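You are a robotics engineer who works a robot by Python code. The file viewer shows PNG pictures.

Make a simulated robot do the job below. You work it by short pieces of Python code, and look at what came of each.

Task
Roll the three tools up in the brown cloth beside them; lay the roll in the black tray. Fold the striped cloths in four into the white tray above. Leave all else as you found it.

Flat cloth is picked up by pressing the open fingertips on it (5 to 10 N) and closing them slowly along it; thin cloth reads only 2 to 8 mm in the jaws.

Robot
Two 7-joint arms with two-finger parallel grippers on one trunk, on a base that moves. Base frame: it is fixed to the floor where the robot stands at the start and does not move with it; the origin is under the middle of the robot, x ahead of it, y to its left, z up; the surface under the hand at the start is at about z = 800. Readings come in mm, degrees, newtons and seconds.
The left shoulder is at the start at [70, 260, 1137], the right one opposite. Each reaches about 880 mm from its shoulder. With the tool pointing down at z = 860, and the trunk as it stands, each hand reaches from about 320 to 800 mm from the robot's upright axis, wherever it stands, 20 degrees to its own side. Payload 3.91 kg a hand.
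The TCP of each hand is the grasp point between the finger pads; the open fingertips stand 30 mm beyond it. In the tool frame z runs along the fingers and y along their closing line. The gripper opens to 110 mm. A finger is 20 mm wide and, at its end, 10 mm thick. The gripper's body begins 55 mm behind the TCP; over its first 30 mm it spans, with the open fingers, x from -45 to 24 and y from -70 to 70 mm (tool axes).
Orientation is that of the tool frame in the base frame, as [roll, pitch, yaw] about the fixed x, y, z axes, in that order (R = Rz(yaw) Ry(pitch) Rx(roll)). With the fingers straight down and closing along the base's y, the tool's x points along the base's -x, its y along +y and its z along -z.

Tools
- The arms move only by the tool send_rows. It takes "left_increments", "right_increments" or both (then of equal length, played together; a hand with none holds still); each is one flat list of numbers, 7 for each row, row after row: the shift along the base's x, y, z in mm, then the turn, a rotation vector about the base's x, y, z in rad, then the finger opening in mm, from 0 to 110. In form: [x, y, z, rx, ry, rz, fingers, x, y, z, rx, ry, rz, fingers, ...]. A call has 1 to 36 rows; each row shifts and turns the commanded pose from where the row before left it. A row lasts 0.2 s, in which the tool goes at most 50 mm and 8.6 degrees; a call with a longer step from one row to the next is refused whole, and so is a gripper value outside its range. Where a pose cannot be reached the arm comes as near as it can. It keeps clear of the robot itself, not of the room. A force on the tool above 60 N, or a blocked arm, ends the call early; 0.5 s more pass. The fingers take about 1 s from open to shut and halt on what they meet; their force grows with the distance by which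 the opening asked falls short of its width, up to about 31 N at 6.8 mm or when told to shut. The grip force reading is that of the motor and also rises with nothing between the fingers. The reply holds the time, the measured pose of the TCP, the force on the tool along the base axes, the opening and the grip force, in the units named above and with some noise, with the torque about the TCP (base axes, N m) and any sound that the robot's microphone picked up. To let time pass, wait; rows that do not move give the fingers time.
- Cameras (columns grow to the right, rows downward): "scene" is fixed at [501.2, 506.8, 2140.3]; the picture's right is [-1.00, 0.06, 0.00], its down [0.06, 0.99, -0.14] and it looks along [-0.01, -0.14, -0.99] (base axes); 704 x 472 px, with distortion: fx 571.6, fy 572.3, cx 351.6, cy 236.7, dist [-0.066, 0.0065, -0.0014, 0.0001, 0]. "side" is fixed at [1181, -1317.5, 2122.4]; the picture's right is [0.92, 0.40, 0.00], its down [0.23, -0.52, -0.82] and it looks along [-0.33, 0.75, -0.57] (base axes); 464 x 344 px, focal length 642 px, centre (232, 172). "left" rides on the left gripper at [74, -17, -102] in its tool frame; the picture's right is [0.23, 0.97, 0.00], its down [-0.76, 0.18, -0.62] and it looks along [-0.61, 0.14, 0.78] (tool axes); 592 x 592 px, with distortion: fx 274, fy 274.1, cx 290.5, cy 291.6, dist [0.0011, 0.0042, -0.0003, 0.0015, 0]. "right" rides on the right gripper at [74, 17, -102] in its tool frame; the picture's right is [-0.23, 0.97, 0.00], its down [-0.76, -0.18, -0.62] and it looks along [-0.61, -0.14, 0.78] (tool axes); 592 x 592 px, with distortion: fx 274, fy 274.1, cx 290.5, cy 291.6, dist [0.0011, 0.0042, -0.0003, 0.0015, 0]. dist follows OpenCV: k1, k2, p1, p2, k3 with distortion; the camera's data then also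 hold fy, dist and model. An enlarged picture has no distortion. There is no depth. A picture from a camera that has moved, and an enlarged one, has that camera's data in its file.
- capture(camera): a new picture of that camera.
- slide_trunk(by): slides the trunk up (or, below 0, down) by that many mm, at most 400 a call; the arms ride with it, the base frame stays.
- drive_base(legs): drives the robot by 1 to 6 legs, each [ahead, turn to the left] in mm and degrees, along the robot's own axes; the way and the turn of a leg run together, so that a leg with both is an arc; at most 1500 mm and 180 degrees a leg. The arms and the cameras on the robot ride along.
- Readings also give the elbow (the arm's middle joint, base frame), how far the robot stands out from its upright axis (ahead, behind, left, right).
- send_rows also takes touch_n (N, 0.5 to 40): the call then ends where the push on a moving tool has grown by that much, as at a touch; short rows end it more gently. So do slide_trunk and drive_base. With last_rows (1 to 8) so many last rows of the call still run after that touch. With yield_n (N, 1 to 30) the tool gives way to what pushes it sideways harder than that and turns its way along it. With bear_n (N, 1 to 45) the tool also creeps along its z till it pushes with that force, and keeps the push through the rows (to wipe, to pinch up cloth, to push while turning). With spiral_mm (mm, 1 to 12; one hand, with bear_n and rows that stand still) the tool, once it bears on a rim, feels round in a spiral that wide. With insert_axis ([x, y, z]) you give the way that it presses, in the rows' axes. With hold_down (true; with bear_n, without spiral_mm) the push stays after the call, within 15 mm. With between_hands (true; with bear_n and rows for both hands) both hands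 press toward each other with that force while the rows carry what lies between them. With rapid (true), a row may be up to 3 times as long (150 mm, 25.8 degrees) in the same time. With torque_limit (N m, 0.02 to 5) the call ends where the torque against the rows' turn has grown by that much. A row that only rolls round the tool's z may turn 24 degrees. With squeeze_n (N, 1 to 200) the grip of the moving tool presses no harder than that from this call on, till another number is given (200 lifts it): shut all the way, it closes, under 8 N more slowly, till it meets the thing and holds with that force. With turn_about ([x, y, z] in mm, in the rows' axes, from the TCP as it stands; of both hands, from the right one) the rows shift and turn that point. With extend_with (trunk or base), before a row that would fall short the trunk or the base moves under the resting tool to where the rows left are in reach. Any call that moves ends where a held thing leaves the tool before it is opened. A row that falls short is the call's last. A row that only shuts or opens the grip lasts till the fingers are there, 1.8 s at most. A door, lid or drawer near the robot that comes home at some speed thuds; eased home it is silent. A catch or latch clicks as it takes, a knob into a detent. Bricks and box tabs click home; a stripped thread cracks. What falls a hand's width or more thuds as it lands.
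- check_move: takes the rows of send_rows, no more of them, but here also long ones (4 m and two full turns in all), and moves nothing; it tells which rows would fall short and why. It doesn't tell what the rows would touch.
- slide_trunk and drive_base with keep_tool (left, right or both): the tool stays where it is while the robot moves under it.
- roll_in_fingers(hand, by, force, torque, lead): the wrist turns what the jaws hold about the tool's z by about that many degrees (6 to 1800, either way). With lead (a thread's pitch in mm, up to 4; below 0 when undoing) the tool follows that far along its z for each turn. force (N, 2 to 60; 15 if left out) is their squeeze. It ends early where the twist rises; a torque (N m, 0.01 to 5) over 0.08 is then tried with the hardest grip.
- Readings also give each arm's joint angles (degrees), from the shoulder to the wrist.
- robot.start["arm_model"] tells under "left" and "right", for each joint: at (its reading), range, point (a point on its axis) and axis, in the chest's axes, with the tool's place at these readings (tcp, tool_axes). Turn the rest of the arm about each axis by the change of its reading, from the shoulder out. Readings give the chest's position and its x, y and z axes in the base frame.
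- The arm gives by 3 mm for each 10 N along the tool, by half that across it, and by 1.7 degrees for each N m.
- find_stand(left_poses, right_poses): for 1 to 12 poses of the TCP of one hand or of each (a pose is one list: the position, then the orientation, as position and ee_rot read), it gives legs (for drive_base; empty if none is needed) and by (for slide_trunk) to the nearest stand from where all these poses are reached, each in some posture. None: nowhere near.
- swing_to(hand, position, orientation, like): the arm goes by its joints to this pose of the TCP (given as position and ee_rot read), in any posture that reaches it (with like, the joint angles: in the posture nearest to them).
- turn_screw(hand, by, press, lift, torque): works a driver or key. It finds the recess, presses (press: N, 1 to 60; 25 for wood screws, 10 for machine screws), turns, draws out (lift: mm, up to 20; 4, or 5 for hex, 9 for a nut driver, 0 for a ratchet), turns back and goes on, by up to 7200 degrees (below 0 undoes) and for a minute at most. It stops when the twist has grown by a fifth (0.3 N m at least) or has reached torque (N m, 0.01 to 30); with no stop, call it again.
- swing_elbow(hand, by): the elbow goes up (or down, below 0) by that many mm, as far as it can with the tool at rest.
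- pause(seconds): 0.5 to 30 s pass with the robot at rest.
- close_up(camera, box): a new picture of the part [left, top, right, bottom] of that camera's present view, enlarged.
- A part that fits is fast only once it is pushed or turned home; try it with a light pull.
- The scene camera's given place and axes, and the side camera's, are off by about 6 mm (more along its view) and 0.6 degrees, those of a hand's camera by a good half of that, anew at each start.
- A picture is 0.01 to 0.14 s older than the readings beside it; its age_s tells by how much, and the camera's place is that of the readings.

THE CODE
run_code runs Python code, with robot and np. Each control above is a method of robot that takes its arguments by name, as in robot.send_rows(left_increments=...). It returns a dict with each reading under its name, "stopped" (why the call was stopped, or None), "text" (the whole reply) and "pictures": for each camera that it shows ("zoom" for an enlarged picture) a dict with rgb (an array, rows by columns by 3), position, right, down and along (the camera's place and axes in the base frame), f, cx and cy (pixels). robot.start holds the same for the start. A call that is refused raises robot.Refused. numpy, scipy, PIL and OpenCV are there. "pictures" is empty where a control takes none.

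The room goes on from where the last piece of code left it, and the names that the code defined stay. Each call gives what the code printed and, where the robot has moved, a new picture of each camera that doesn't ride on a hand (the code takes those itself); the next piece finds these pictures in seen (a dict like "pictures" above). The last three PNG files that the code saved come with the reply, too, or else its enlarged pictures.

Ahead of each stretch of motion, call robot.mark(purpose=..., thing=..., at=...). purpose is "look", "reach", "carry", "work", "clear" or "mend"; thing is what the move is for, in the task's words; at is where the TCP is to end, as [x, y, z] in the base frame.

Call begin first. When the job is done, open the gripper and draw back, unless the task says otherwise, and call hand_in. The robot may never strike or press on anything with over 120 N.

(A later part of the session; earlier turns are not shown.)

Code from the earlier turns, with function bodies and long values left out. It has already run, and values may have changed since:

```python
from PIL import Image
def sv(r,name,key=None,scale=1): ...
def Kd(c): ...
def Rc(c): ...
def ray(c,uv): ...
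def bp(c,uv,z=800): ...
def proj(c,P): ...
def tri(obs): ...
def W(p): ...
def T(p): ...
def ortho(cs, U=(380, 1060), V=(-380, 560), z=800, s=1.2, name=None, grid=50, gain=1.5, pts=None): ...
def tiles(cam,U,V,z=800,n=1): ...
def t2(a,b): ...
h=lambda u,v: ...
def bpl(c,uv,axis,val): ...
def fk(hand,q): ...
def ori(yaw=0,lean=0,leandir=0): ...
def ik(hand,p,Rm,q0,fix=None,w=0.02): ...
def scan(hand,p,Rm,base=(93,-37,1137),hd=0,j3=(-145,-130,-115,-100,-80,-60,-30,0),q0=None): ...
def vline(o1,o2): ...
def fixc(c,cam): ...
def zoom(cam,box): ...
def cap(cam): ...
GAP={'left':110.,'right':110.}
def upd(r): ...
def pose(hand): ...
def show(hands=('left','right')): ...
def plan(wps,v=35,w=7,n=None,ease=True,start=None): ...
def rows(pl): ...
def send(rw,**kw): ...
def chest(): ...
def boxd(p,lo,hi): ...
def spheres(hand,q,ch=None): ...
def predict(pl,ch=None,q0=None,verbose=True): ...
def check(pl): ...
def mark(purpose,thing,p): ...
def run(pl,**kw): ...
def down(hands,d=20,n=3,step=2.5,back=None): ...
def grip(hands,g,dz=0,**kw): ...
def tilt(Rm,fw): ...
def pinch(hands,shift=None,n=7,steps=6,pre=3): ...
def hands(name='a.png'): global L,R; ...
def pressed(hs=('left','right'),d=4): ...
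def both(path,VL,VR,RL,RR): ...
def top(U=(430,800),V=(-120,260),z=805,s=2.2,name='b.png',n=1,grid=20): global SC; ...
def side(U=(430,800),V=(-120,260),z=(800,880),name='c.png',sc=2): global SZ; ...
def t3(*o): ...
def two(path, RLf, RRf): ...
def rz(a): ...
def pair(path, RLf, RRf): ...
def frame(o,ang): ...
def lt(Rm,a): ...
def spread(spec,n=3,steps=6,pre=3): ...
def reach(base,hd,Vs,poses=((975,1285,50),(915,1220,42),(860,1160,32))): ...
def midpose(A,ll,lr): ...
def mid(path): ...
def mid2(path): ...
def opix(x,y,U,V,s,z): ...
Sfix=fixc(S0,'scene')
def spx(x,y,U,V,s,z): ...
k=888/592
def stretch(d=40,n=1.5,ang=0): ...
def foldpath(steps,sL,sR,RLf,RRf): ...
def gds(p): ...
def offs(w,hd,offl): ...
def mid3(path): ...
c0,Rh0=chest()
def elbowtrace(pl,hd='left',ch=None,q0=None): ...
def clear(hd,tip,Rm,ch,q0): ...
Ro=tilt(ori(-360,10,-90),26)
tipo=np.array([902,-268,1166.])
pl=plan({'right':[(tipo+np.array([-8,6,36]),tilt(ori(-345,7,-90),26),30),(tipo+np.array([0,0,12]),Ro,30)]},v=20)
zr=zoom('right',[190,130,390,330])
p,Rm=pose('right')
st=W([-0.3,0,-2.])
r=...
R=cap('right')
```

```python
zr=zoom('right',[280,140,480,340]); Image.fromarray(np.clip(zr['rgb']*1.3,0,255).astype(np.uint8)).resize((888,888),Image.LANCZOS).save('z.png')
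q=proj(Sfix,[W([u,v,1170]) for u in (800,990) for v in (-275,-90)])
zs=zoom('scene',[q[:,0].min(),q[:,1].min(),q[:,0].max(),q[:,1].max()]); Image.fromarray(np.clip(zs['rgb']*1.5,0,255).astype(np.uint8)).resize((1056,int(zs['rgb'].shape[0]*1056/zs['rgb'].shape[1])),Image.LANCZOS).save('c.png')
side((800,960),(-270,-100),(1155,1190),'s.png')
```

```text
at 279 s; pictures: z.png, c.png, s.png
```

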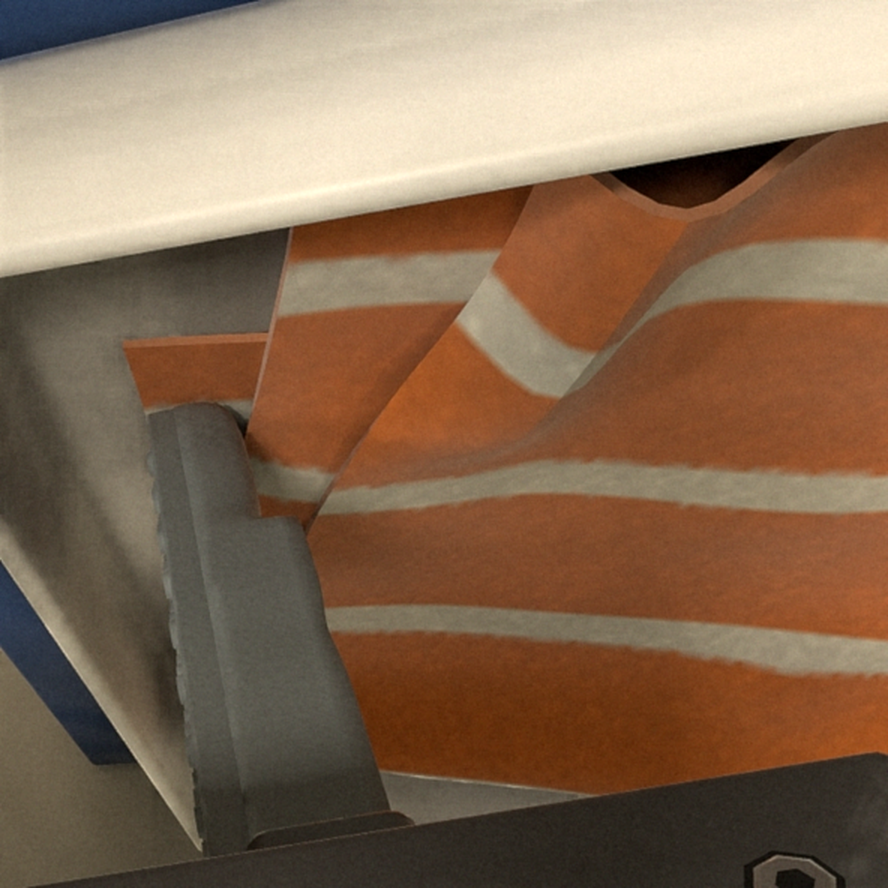

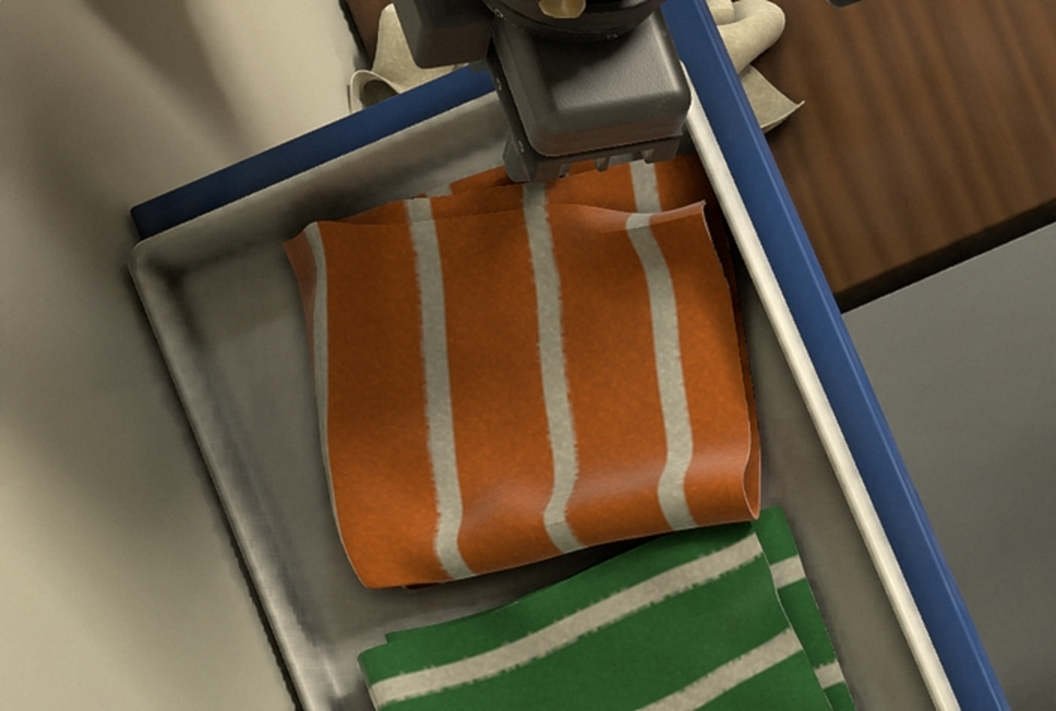

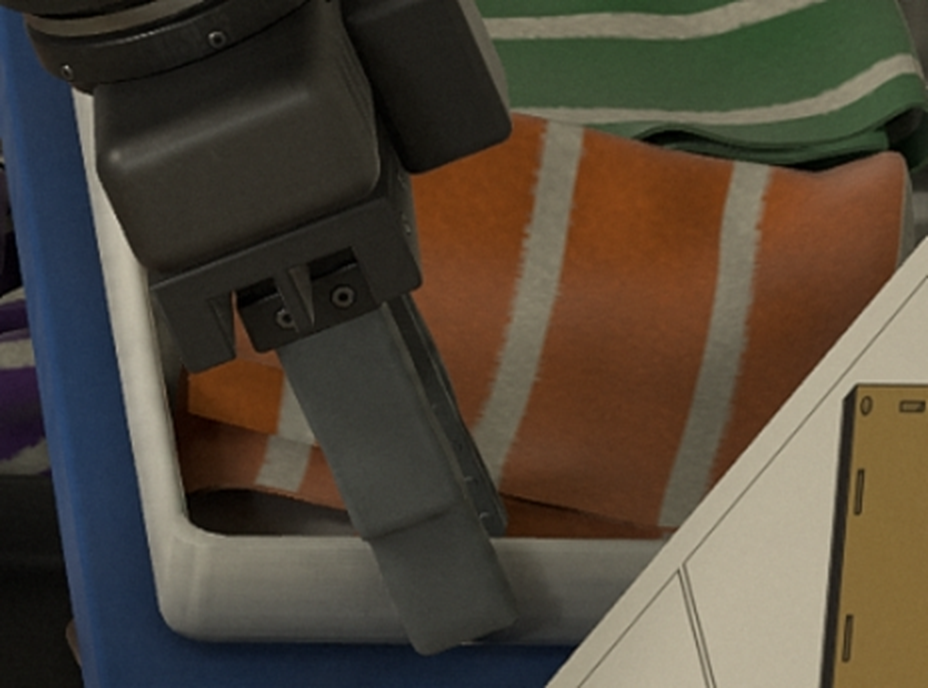

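```python
Rp=tilt(ori(-360-6,0,0),24)
pl=plan({'right':[((868,-266,1193),Ro,30),((852,-238,1198),tilt(ori(-363,4,-90),25),34),((844,-223,1184),Rp,36)]},start=pressed(('right',),3),v=16)
predict(pl); check(pl)
mark('mend','orange striped cloth',(844,-223,1164))
run(pl); show()
R=cap('right'); Image.fromarray(R['rgb']).save('r.png')
zr=zoom('right',[190,130,390,330]); Image.fromarray(np.clip(zr['rgb']*1.3,0,255).astype(np.uint8)).resize((888,888),Image.LANCZOS).save('z.png')
top((790,1010),(-290,-60),1166,3.6,'b.png',grid=10)
```

```text
right rows 7 ik err 0.0 q [ 118.   15. -107.   78.  -75.    7.  160.] elbow [ 572. -404. 1447.] {'wfront': (45, 'body', 1), 'wright': (54, 'body', 1)}
every row is in reach
left tip [ 714.8  105.3 1215.1] z [ 0.76  0.07 -0.64] x [0.35 0.8  0.49] gap 29.4 grip 0.1 F [-0.3 -0.1  0.3] elbow [ 485.  272. 1547.] q [ 139.   17. -120.  133.  -70.  -20.   76.]
right tip [ 842.7 -222.5 1182.9] z [ 0.4  -0.   -0.91] x [-0.91  0.1  -0.4 ] gap 37.0 grip 0.1 F [ 0.9  1.5 -0.1] elbow [ 568. -400. 1459.] q [ 121.   15. -112.   80.  -72.   10.  162.]
stopped None t 280.9
at 281 s; pictures: scene, side, r.png, z.png, b.png
```

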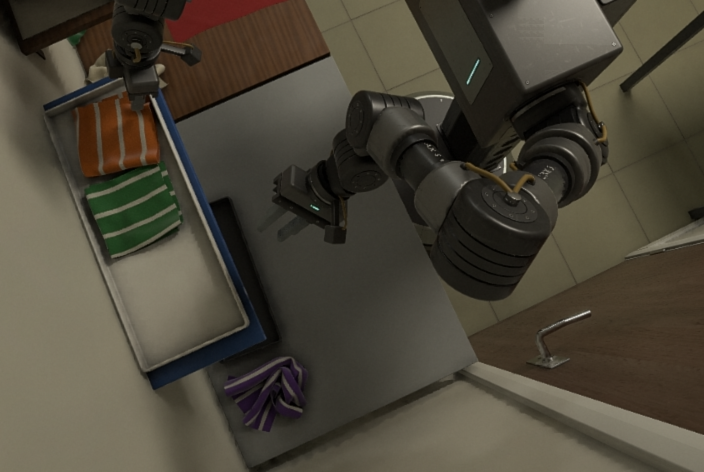

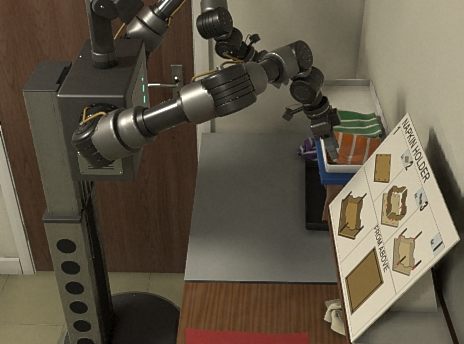

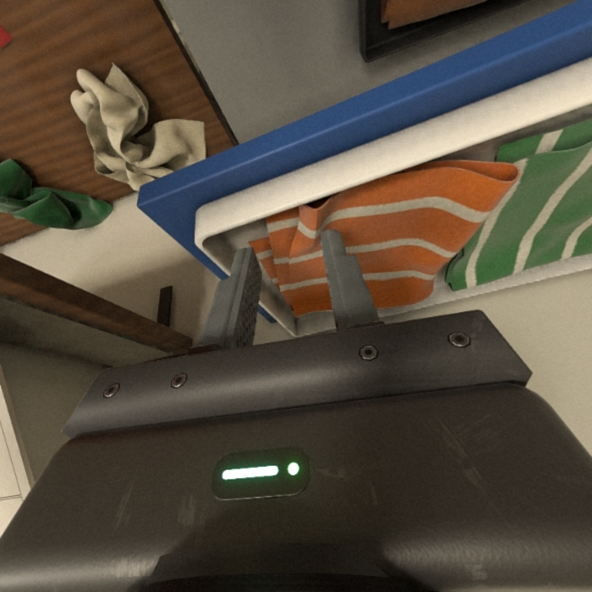

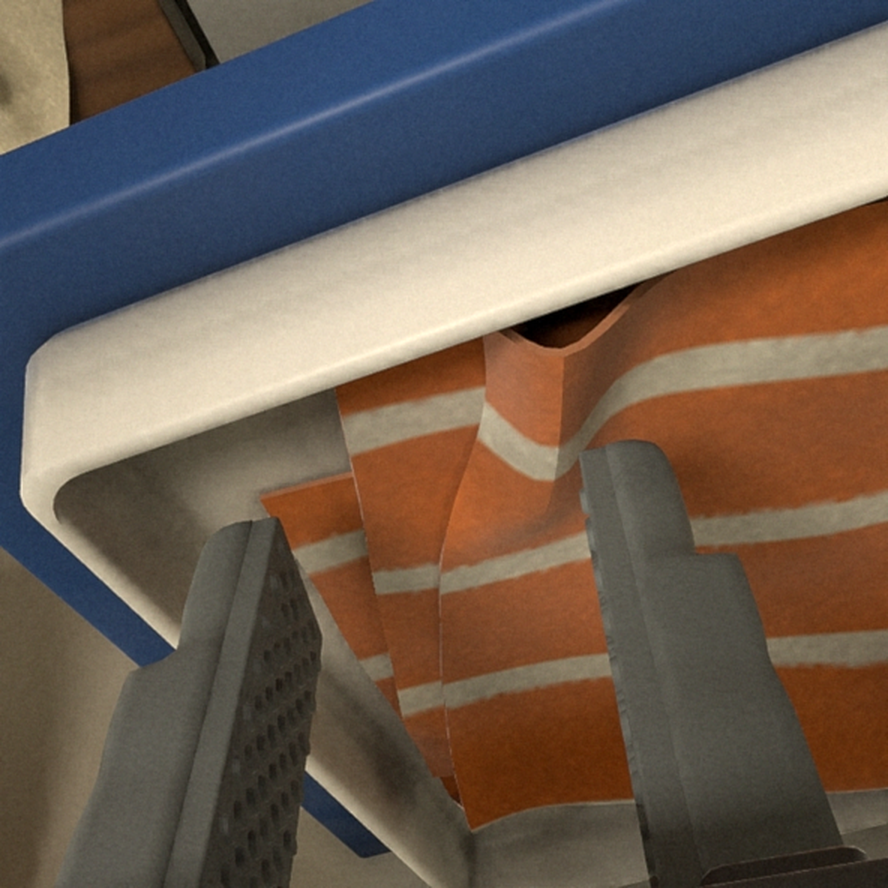

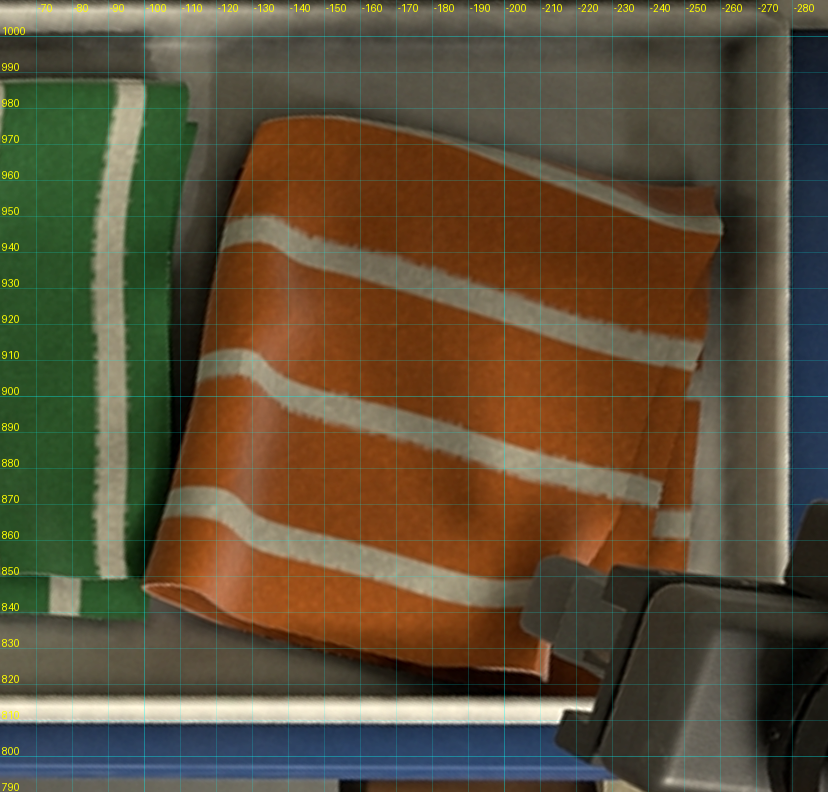

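```python
for nm,uv,z in (('strip corner',(262,497),1160),('l2 edge',(345,425),1163),('l2 edge',(345,425),1168),('l2 edge2',(375,580),1164),('crest',(560,350),1180),('crest2',(555,465),1178),('l1 edge',(484,420),1166),('rim',(400,368),1181)):
    print(nm,T(bp(zr,(uv[0]/k,uv[1]/k),z)).round(1))
p,Rm=pose('right'); print([(p+Rm@np.array([10,y,0])).round(1) for y in (-28.5,-18.5,18.5,28.5)])
mark('mend','orange striped cloth',(843,-223,1163))
st=W([0,-0.1,-2.2])
r=send({'right_increments':[list(st)+[0,0,0,36]]*12},touch_n=3); show()
print(r.get('right_torque'), [k_ for k_ in r.keys()])
R=cap('right')
zr=zoom('right',[190,130,390,330]); Image.fromarray(np.clip(zr['rgb']*1.3,0,255).astype(np.uint8)).resize((888,888),Image.LANCZOS).save('z.png')
```

```text
strip corner [ 851.4 -250.4 1160. ]
l2 edge [ 839.6 -233.1 1163. ]
l2 edge [ 834.4 -231.5 1168. ]
l2 edge2 [ 872.8 -241.4 1164. ]
crest [ 821.1 -202.6 1180. ]
crest2 [ 841.6 -207.6 1178. ]
l1 edge [ 843.4 -215.5 1166. ]
rim [ 815.4 -218.9 1181. ]
[array([ 830.9, -249.8, 1177.8]), array([ 831.8, -239.9, 1178.2]), array([ 835.3, -203.1, 1179.5]), array([ 836.3, -193.1, 1179.9])]
STOP: stopped in row 12 (right hand): the force on the tool changed by as much as was asked; the commanded pose now lies on the row's line, as far along as the tool got
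left tip [ 714.9  105.  1214.9] z [ 0.76  0.07 -0.64] x [0.35 0.8  0.49] gap 29.4 grip 0.0 F [ 0.1 -0.  -0.3] elbow [ 485.  272. 1547.] q [ 139.   17. -120.  133.  -70.  -20.   76.]
right tip [ 842.4 -223.9 1160.8] z [ 0.4  -0.   -0.91] x [-0.91  0.1  -0.4 ] gap 37.0 grip 0.0 F [0.7 1.2 1.6] elbow [ 573. -405. 1446.] q [ 119.   15. -112.   82.  -71.    8.  163.]
stopped stopped in row 12 (right hand): the force on the tool changed by as much as was asked; the commanded pose now lies on the row's line, as far along as the tool got t 283.9
None ['stopped', 'text', 'clock', 'left_position', 'left_ee_rot', 'left_wrist_force', 'left_wrist_torque', 'left_finger_gap', 'left_grip_force', 'left_joint angles', 'left_elbow', 'right_position', 'right_ee_rot', 'right_wrist_force', 'right_wrist_torque', 'right_finger_gap', 'right_grip_force', 'right_joint angles', 'right_elbow', "right joints allow a turn about the tool's z of", 'trunk travel left (down, up)', 'robot x, y, heading', 'stands out', 'chest position', 'chest axes', 'stopped in row 12 (right hand)', 'pictures']
at 284 s; pictures: scene, side, z.png
```

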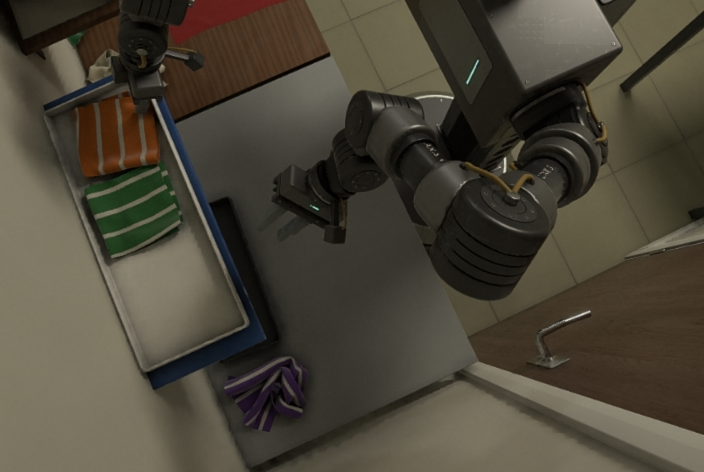

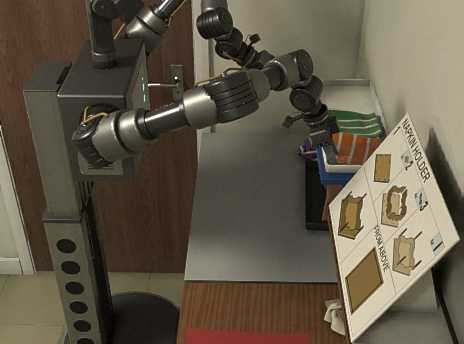

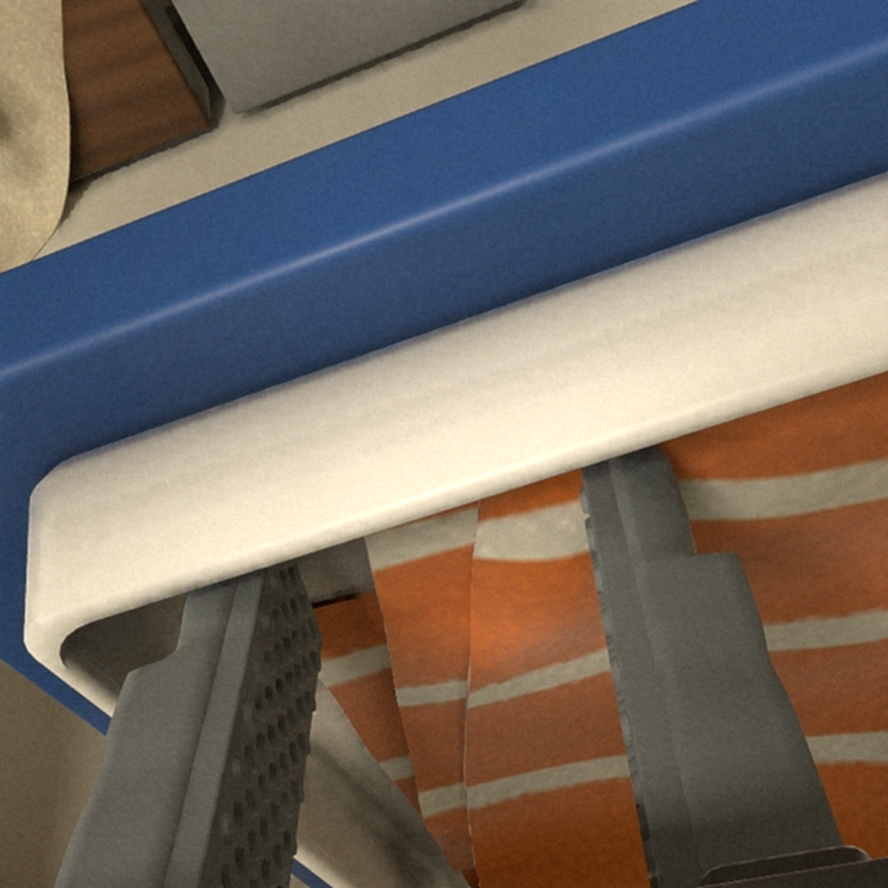

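```python
r=pinch(['right'],shift={'right':[1.3,13,0]},n=5,steps=6,pre=2); show()
R=cap('right')
zr=zoom('right',[190,130,390,330]); Image.fromarray(np.clip(zr['rgb']*1.3,0,255).astype(np.uint8)).resize((888,888),Image.LANCZOS).save('z.png')
```

```text
left tip [ 713.8  104.8 1215.5] z [ 0.76  0.07 -0.64] x [0.35 0.8  0.49] gap 29.4 grip 0.0 F [-0.2 -0.  -0.1] elbow [ 485.  272. 1547.] q [ 139.   17. -120.  133.  -70.  -20.   76.]
right tip [ 843.7 -211.5 1161. ] z [ 0.4  -0.01 -0.91] x [-0.91  0.1  -0.4 ] gap 2.6 grip 30.6 F [ 1.4 -0.5  5.9] elbow [ 576. -393. 1445.] q [ 118.   14. -112.   80.  -71.    8.  163.]
stopped None t 286.2
at 286 s; pictures: scene, side, z.png
```

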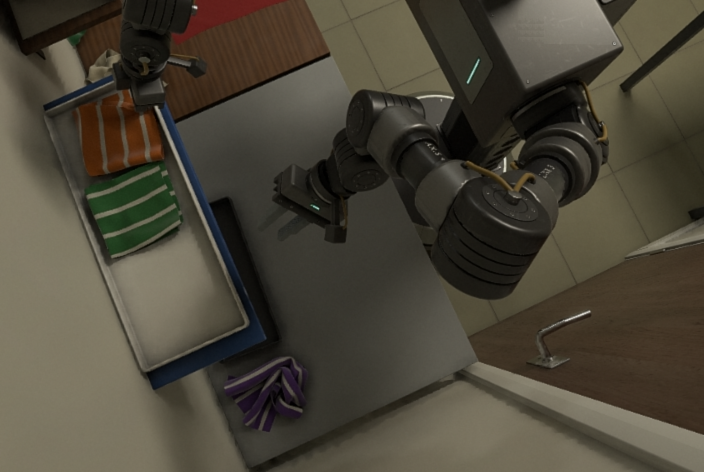

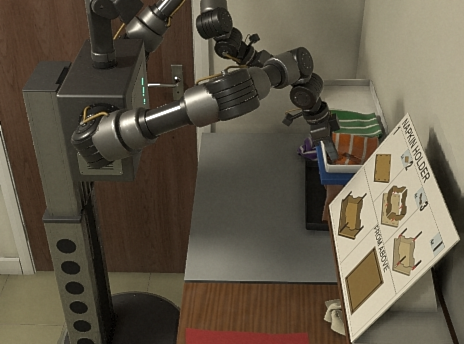

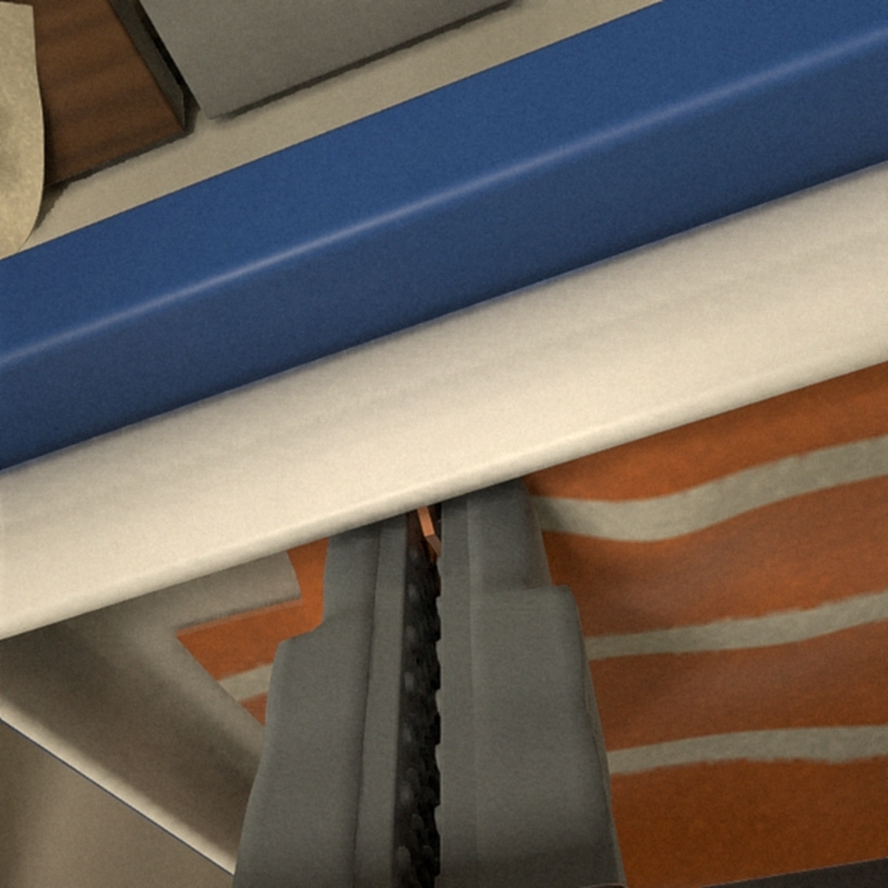

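```python
pl=plan({'right':[((852,-212,1182),Rp,0),((878,-218,1212),Rp,0)]},start=pressed(('right',),3),v=14)
predict(pl)
mark('mend','orange striped cloth',(878,-218,1212))
run(pl); show()
R=cap('right'); Image.fromarray(R['rgb']).save('r.png')
zr=zoom('right',[180,70,460,350]); Image.fromarray(np.clip(zr['rgb']*1.3,0,255).astype(np.uint8)).resize((888,888),Image.LANCZOS).save('z.png')
side((800,990),(-270,-100),(1155,1220),'s.png')
```

```text
right rows 7 ik err 0.0 q [ 121.    9. -114.   64.  -72.   16.  153.] elbow [ 569. -364. 1462.] {'wfront': (52, 'body', 1), 'wright': (52, 'body', 1)}
left tip [ 714.9  104.8 1215.1] z [ 0.76  0.07 -0.64] x [0.35 0.8  0.49] gap 29.4 grip 0.1 F [ 0.1 -0.1  0.1] elbow [ 485.  272. 1547.] q [ 139.   17. -120.  133.  -70.  -20.   76.]
right tip [ 877.5 -217.7 1212.5] z [ 0.4   0.   -0.91] x [-0.91  0.1  -0.4 ] gap 2.6 grip 30.8 F [0.7 1.2 0. ] elbow [ 571. -366. 1461.] q [ 121.    9. -113.   64.  -73.   16.  152.]
stopped None t 288.1
at 288 s; pictures: scene, side, r.png, z.png, s.png
```

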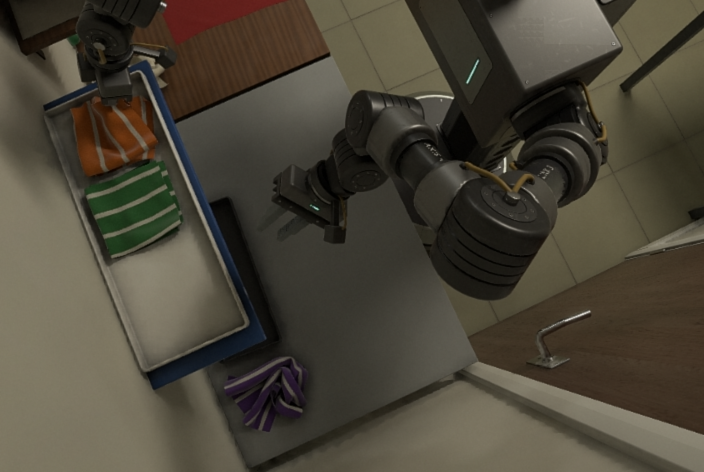

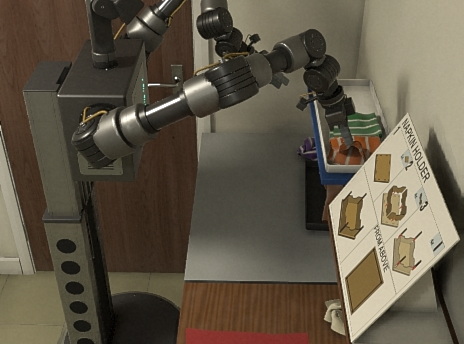

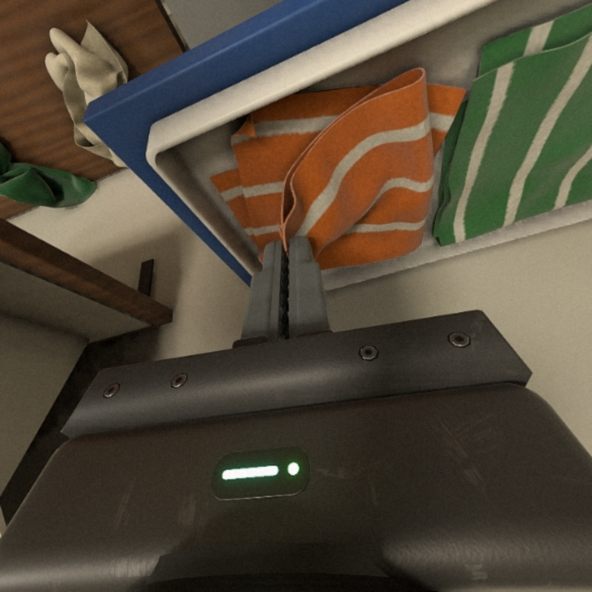

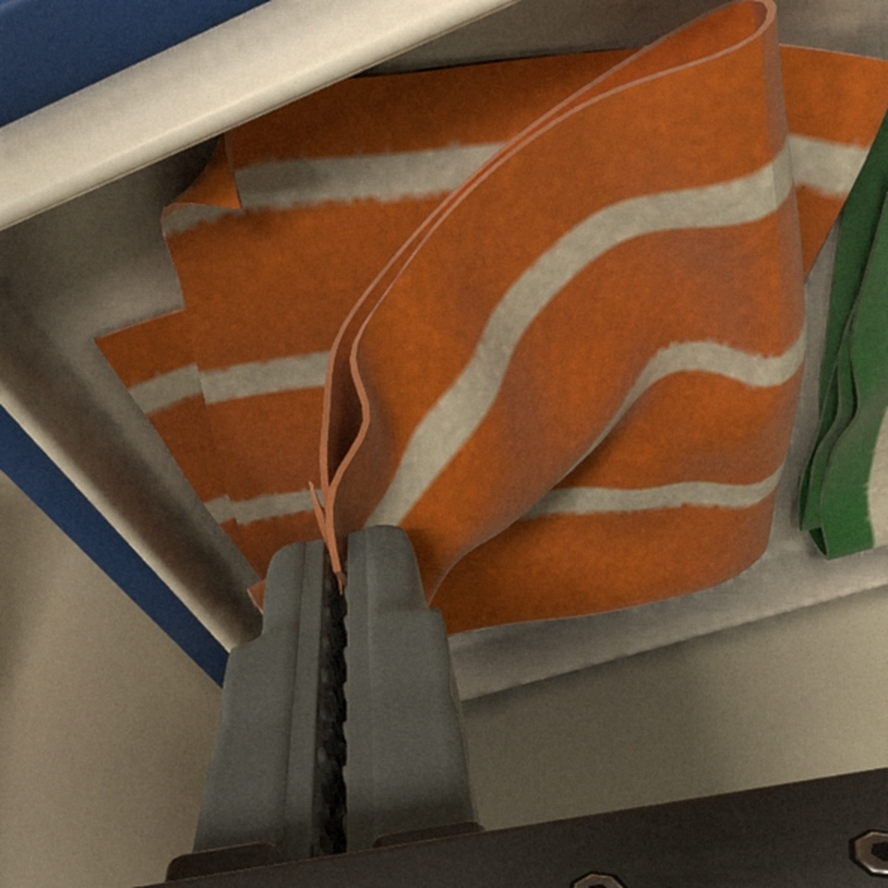

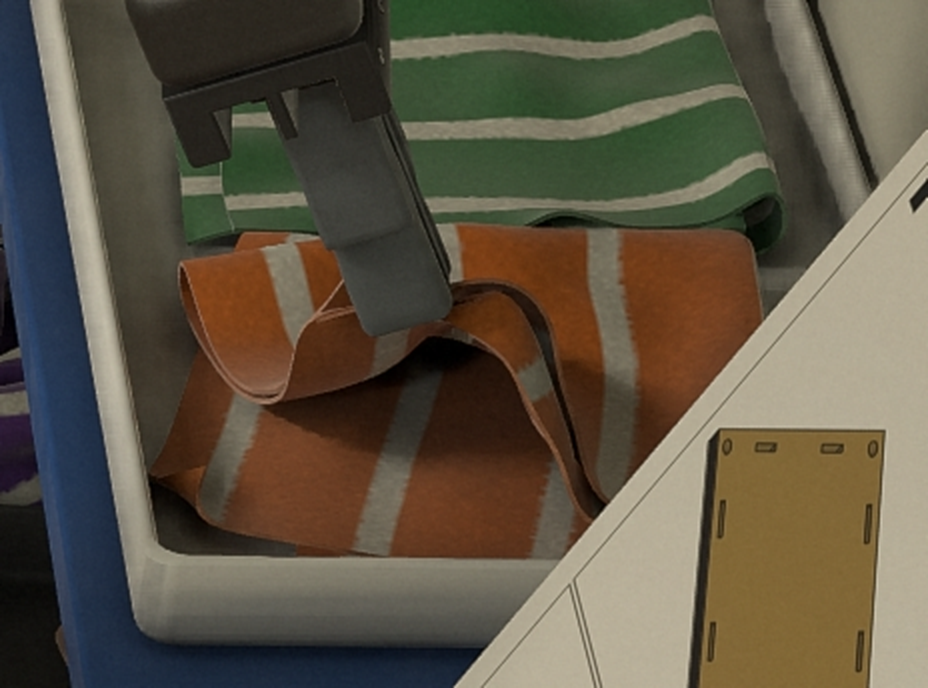

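```python
print('L3 curl',T(bp(zr,(240/k,208/k),1172)).round(),'L3 edge',T(bp(zr,(165/k,225/k),1162)).round(),'L4',T(bp(zr,(95/k,340/k),1160)).round(),'top fold corner',T(bp(zr,(770/k,3/k),1180)).round())
pl=plan({'right':[((867,-220,1192),Rp,0),((860,-222,1171),Rp,0)]},v=10)
predict(pl)
mark('mend','orange striped cloth',(860,-222,1171))
run(pl); show()
R=cap('right'); Image.fromarray(R['rgb']).save('r.png')
side((800,990),(-270,-100),(1155,1220),'s.png')
top((790,1010),(-290,-60),1166,3.6,'b.png',grid=10)
```

```text
L3 curl [ 835. -217. 1172.] L3 edge [ 839. -231. 1162.] L4 [ 855. -254. 1160.] top fold corner [ 831. -142. 1180.]
right rows 7 ik err 0.0 q [ 118.   14. -112.   75.  -71.    9.  159.] elbow [ 576. -393. 1444.] {'wfront': (57, 'body', 7), 'wright': (57, 'body', 7)}
left tip [ 714.7  105.1 1215.1] z [ 0.76  0.07 -0.64] x [0.35 0.8  0.49] gap 29.4 grip 0.0 F [-0.2 -0.2  0.1] elbow [ 485.  272. 1547.] q [ 139.   17. -120.  133.  -70.  -20.   76.]
right tip [ 859.5 -221.4 1170.6] z [ 0.4  -0.   -0.91] x [-0.91  0.11 -0.4 ] gap 2.6 grip 31.0 F [0.8 0.9 0.2] elbow [ 575. -391. 1447.] q [ 119.   13. -112.   75.  -71.   10.  160.]
stopped None t 289.8
at 290 s; pictures: scene, side, r.png, s.png, b.png
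```

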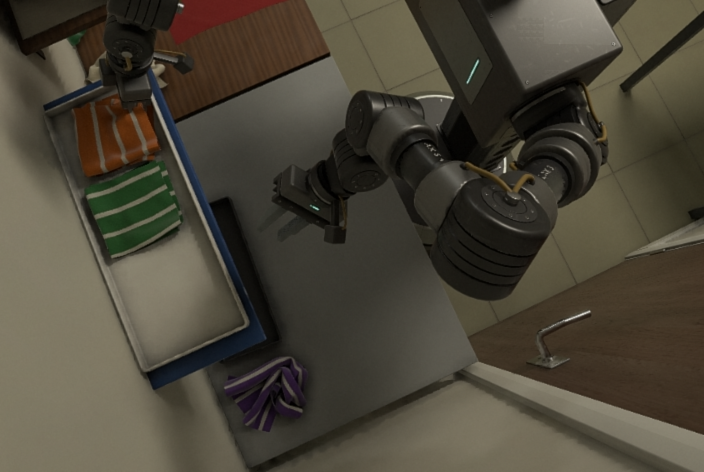

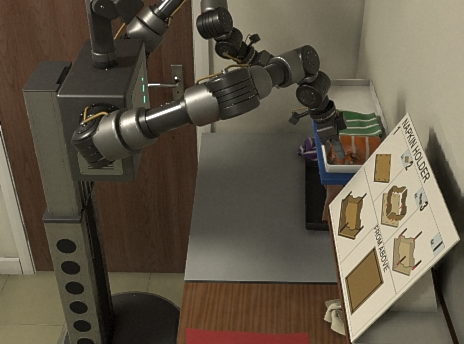

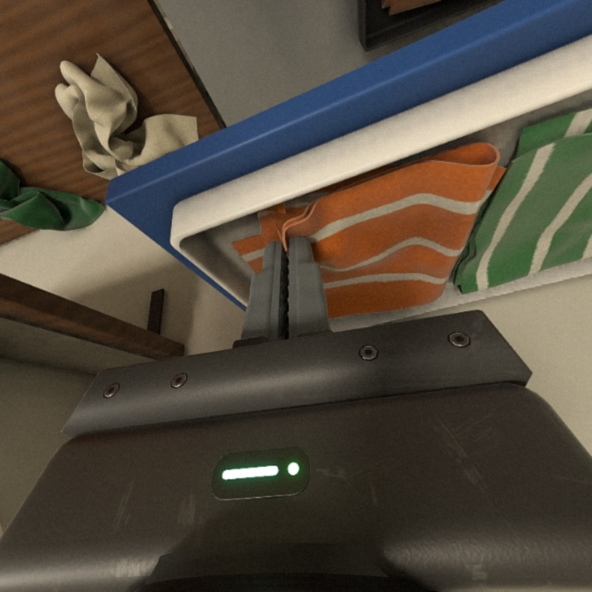

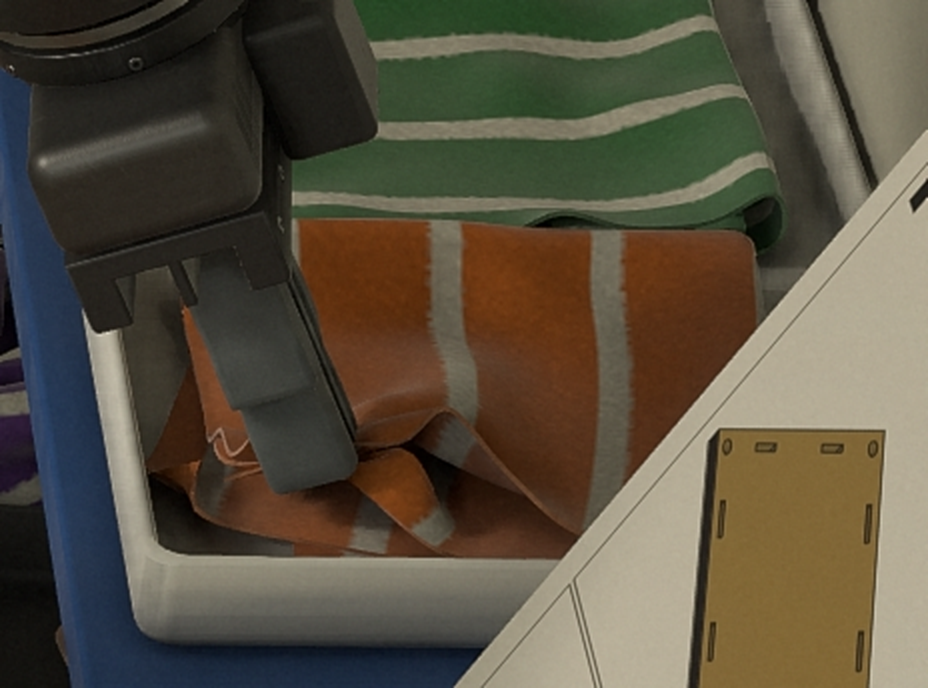

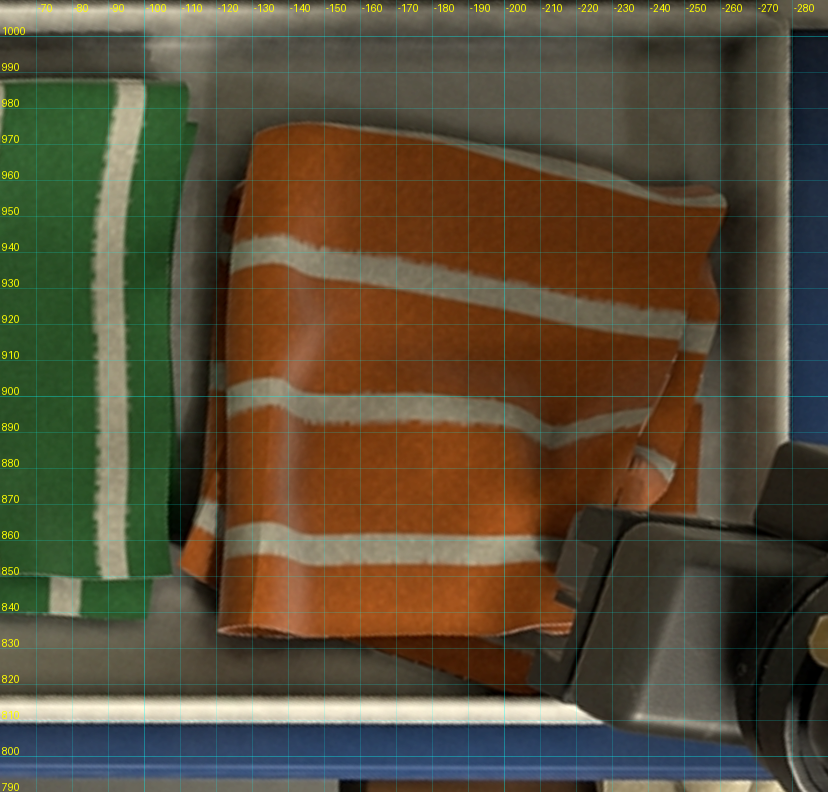

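```python
pl=plan({'right':[((855,-226,1169),Rp,0)]},n=2); run(pl)
mark('clear','orange striped cloth',(835,-225,1245))
grip(['right'],12)
pl=plan({'right':[((854,-241,1170),Rp,12),((853,-243,1186),Rp,12),((840,-232,1222),tilt(ori(-345,0,0),28),16),((800,-225,1250),tilt(ori(-320,0,0),36),22)]},v=14)
predict(pl); run(pl); show()
R=cap('right'); Image.fromarray(R['rgb']).save('r.png')
side((800,990),(-270,-100),(1155,1220),'s.png')
top((790,1010),(-290,-60),1166,3.6,'b.png',grid=10)
```

```text
right rows 11 ik err 0.0 q [ 133.   19. -113.  101.  -69.    2.  131.] elbow [ 519. -433. 1516.] {'wfront': (58, 'body', 1), 'wright': (59, 'body', 1)}
left tip [ 715.1  104.9 1215. ] z [ 0.76  0.07 -0.64] x [0.35 0.8  0.49] gap 29.4 grip 0.0 F [-0.1 -0.3 -0.2] elbow [ 486.  272. 1547.] q [ 139.   17. -120.  133.  -70.  -20.   76.]
right tip [ 800.6 -225.7 1249.8] z [ 0.6 -0.  -0.8] x [-0.62 -0.64 -0.46] gap 21.2 grip 0.0 F [1.5 1.7 0.1] elbow [ 521. -434. 1515.] q [ 132.   20. -113.  101.  -69.    1.  131.]
stopped None t 294.5
at 295 s; pictures: scene, side, r.png, s.png, b.png
```

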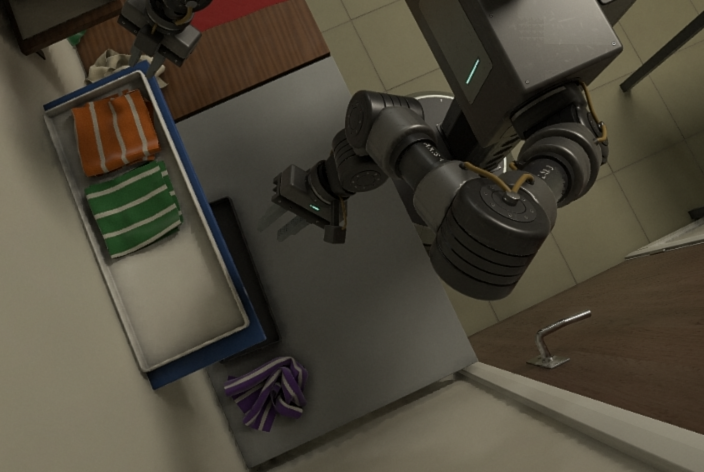

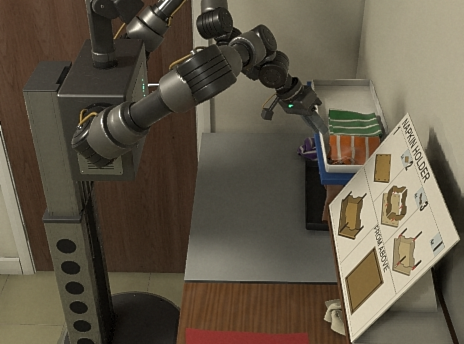

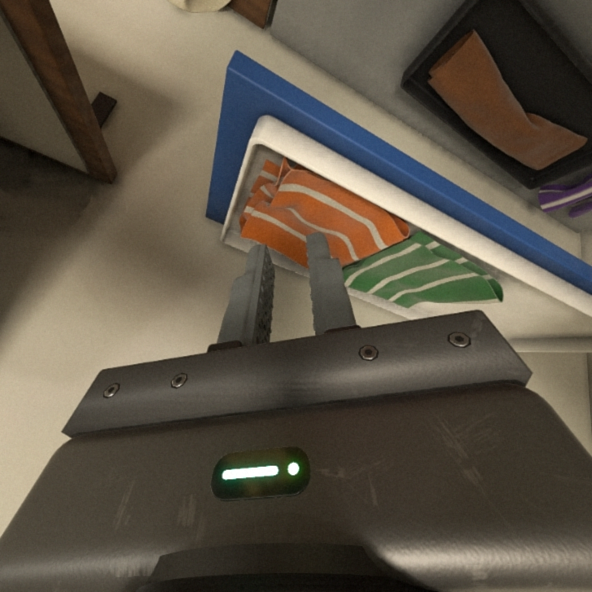

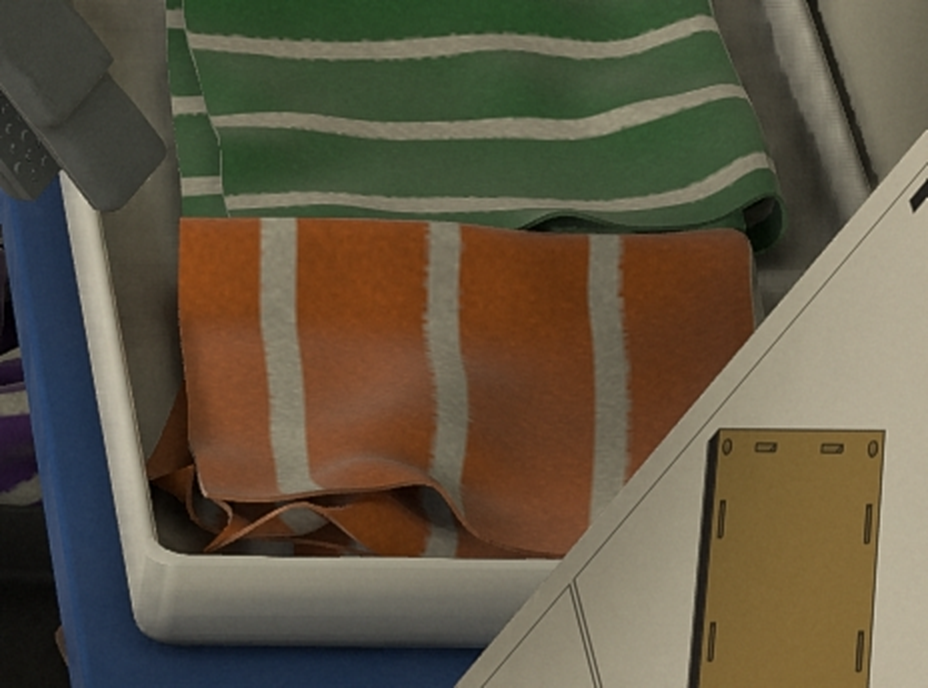

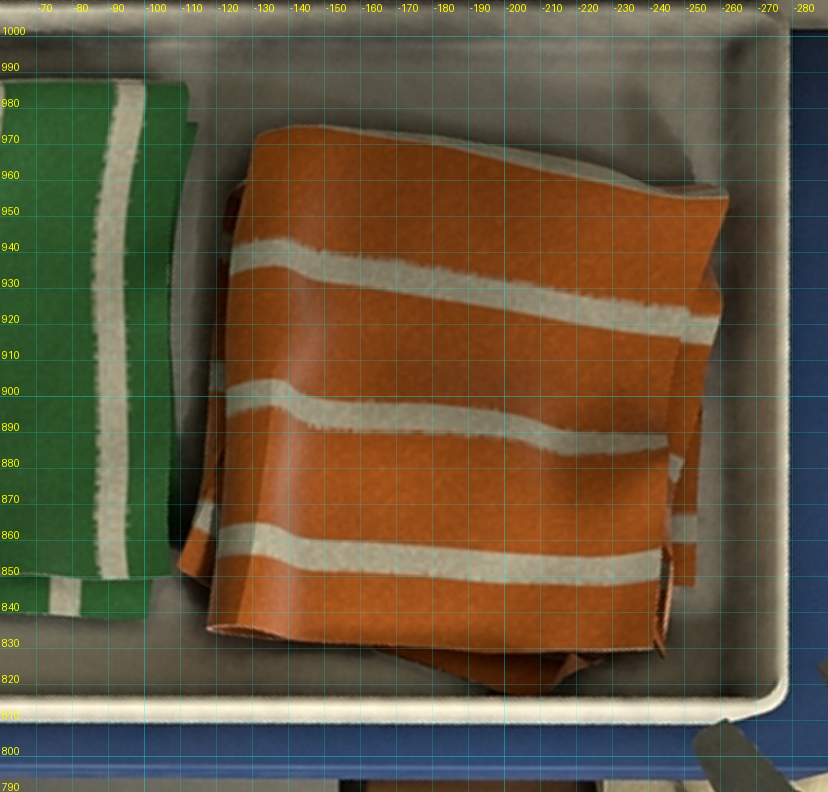

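```python
tipP=np.array([926,426,803.]); RP=ori(-150,39,30)
wl=[((700,140,1120),ori(-145,54,12),34),((720,200,1010),ori(-152,54,24),36),((765,255,950),ori(-150,54,30),36),((820,320,915),ori(-149,54,31),36),((880,385,880),ori(-149,48,31),36),((910,414,845),ori(-150,41,30),36)]
wr=[((730,-228,1230),tilt(ori(-305,8,90),36),26),((670,-228,1170),tilt(ori(-285,20,90),26),30),((630,-225,1090),tilt(ori(-272,36,90),12),32),((605,-222,1020),ori(-270,46,90),32),((595,-220,980),ori(-270,50,90),32),((595,-220,975),ori(-270,50,90),32)]
for zc in (1277,1230,1190):
    ch=(np.array([c0[0],c0[1],zc]),Rh0); dz=np.array([0,0,zc-1277.])
    st={hd:(pose(hd)[0]+dz,pose(hd)[1],GAP[hd]) for hd in ('left','right')}
    pl=plan({'left':wl+[(tipP,RP,36)],'right':wr+[wr[-1]]},start=st); print(zc); predict(pl,ch=ch); print(elbowtrace(pl,ch=ch)[:,1])
pl=plan({'left':wl+[(tipP,RP,36)],'right':wr+[wr[-1]]}); check(pl)
```

```text
1277
left rows 20 ik err 0.0 q [  77.   21. -147.   35.  -22.   -1.  -17.] elbow [ 575.  310. 1171.] {'shelf': (27, 'j5', 16), 'wfront': (55, 'j5', 15), 'wleft': (55, 'j5', 15)}
right rows 20 ik err 0.0 q [  90.   56. -116.  122.  -23.   10.   63.] elbow [ 480. -631. 1264.] {}
 arm-arm (185, 'body', 'body', 0)
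[264. 247. 223. 197. 182. 177. 180. 188. 209. 233. 256. 286. 314. 336.
 350. 355. 352. 339. 322. 310.]
1230
left rows 20 ik err 0.0 q [  86.   25. -147.   47.  -25.   -5.  -17.] elbow [ 579.  331. 1177.] {'shelf': (27, 'j5', 16), 'wfront': (55, 'j5', 15), 'wleft': (55, 'j5', 15)}
right rows 20 ik err 0.0 q [  96.   57. -114.  125.  -27.   12.   69.] elbow [ 472. -637. 1242.] {}
 arm-arm (185, 'body', 'body', 0)
[267. 257. 243. 227. 215. 206. 202. 206. 223. 242. 262. 289. 317. 340.
 356. 363. 362. 352. 339. 331.]
1190
left rows 20 ik err 0.0 q [  92.   27. -147.   54.  -28.   -6.  -17.] elbow [ 577.  344. 1174.] {'shelf': (27, 'j5', 16), 'wfront': (56, 'j5', 15), 'wleft': (56, 'j5', 15)}
right rows 20 ik err 0.0 q [ 101.   58. -112.  127.  -29.   15.   74.] elbow [ 465. -641. 1223.] {}
 arm-arm (186, 'body', 'body', 0)
[268. 261. 255. 249. 244. 233. 224. 224. 237. 255. 274. 300. 323. 343.
 360. 368. 368. 360. 350. 344.]
every row is in reach
at 295 s; pictures: scene, side
```

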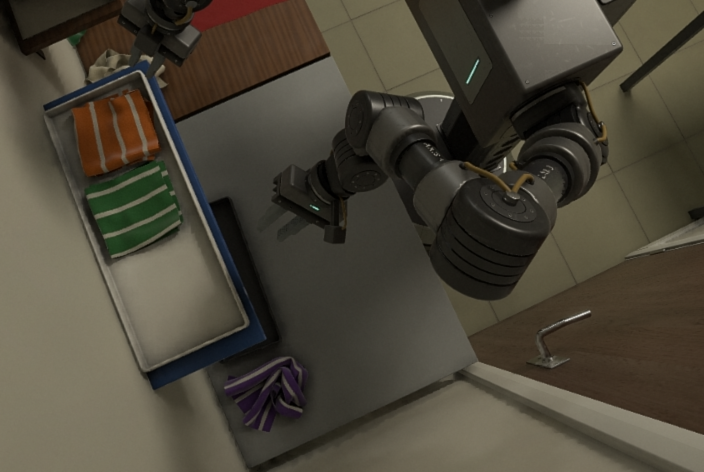

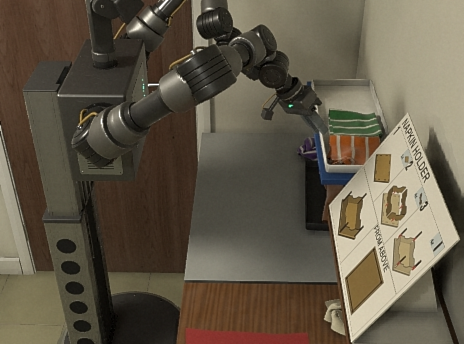

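```python
RP=ori(-152,39,28)
wl=[((700,140,1120),ori(-145,54,12),34),((720,200,1010),ori(-152,54,22),36),((765,255,950),ori(-152,54,27),36),((820,320,915),ori(-152,55,28),36),((872,380,885),ori(-153,51,27),36)]
pl=plan({'left':wl,'right':wr[:5]}); predict(pl); print(elbowtrace(pl)[:,1])
mark('reach','purple striped cloth',tipP)
run(pl); show()
L=cap('left'); Image.fromarray(L['rgb']).save('l.png')
ortho([L],U=(780,1005),V=(270,480),z=802,s=3.6,name='o.png',grid=20)
```

```text
left rows 17 ik err 0.0 q [  94.   32. -147.   81.  -25.  -39.  -14.] elbow [ 563.  371. 1277.] {'shelf': (48, 'j5', 15)}
right rows 17 ik err 0.0 q [  90.   56. -116.  122.  -23.   10.   63.] elbow [ 479. -632. 1267.] {}
 arm-arm (185, 'body', 'body', 0)
[264. 246. 223. 198. 183. 180. 184. 194. 216. 241. 265. 295. 324. 346.
 363. 370. 371.]
left tip [871.7 381.  885.4] z [ 0.69  0.36 -0.63] x [0.56 0.28 0.78] gap 35.4 grip 0.1 F [-0.3 -0.1  0.1] elbow [ 534.  411. 1239.] q [  86.   40. -126.   80.  -29.  -44.  -30.]
right tip [ 594.7 -219.2  979.3] z [-0.    0.76 -0.65] x [ 0.   -0.65 -0.76] gap 30.2 grip 0.1 F [-1.1  1.6  0.7] elbow [ 480. -631. 1268.] q [  91.   56. -116.  122.  -23.   10.   63.]
stopped None t 298.4
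at 298 s; pictures: scene, side, l.png, o.png
```

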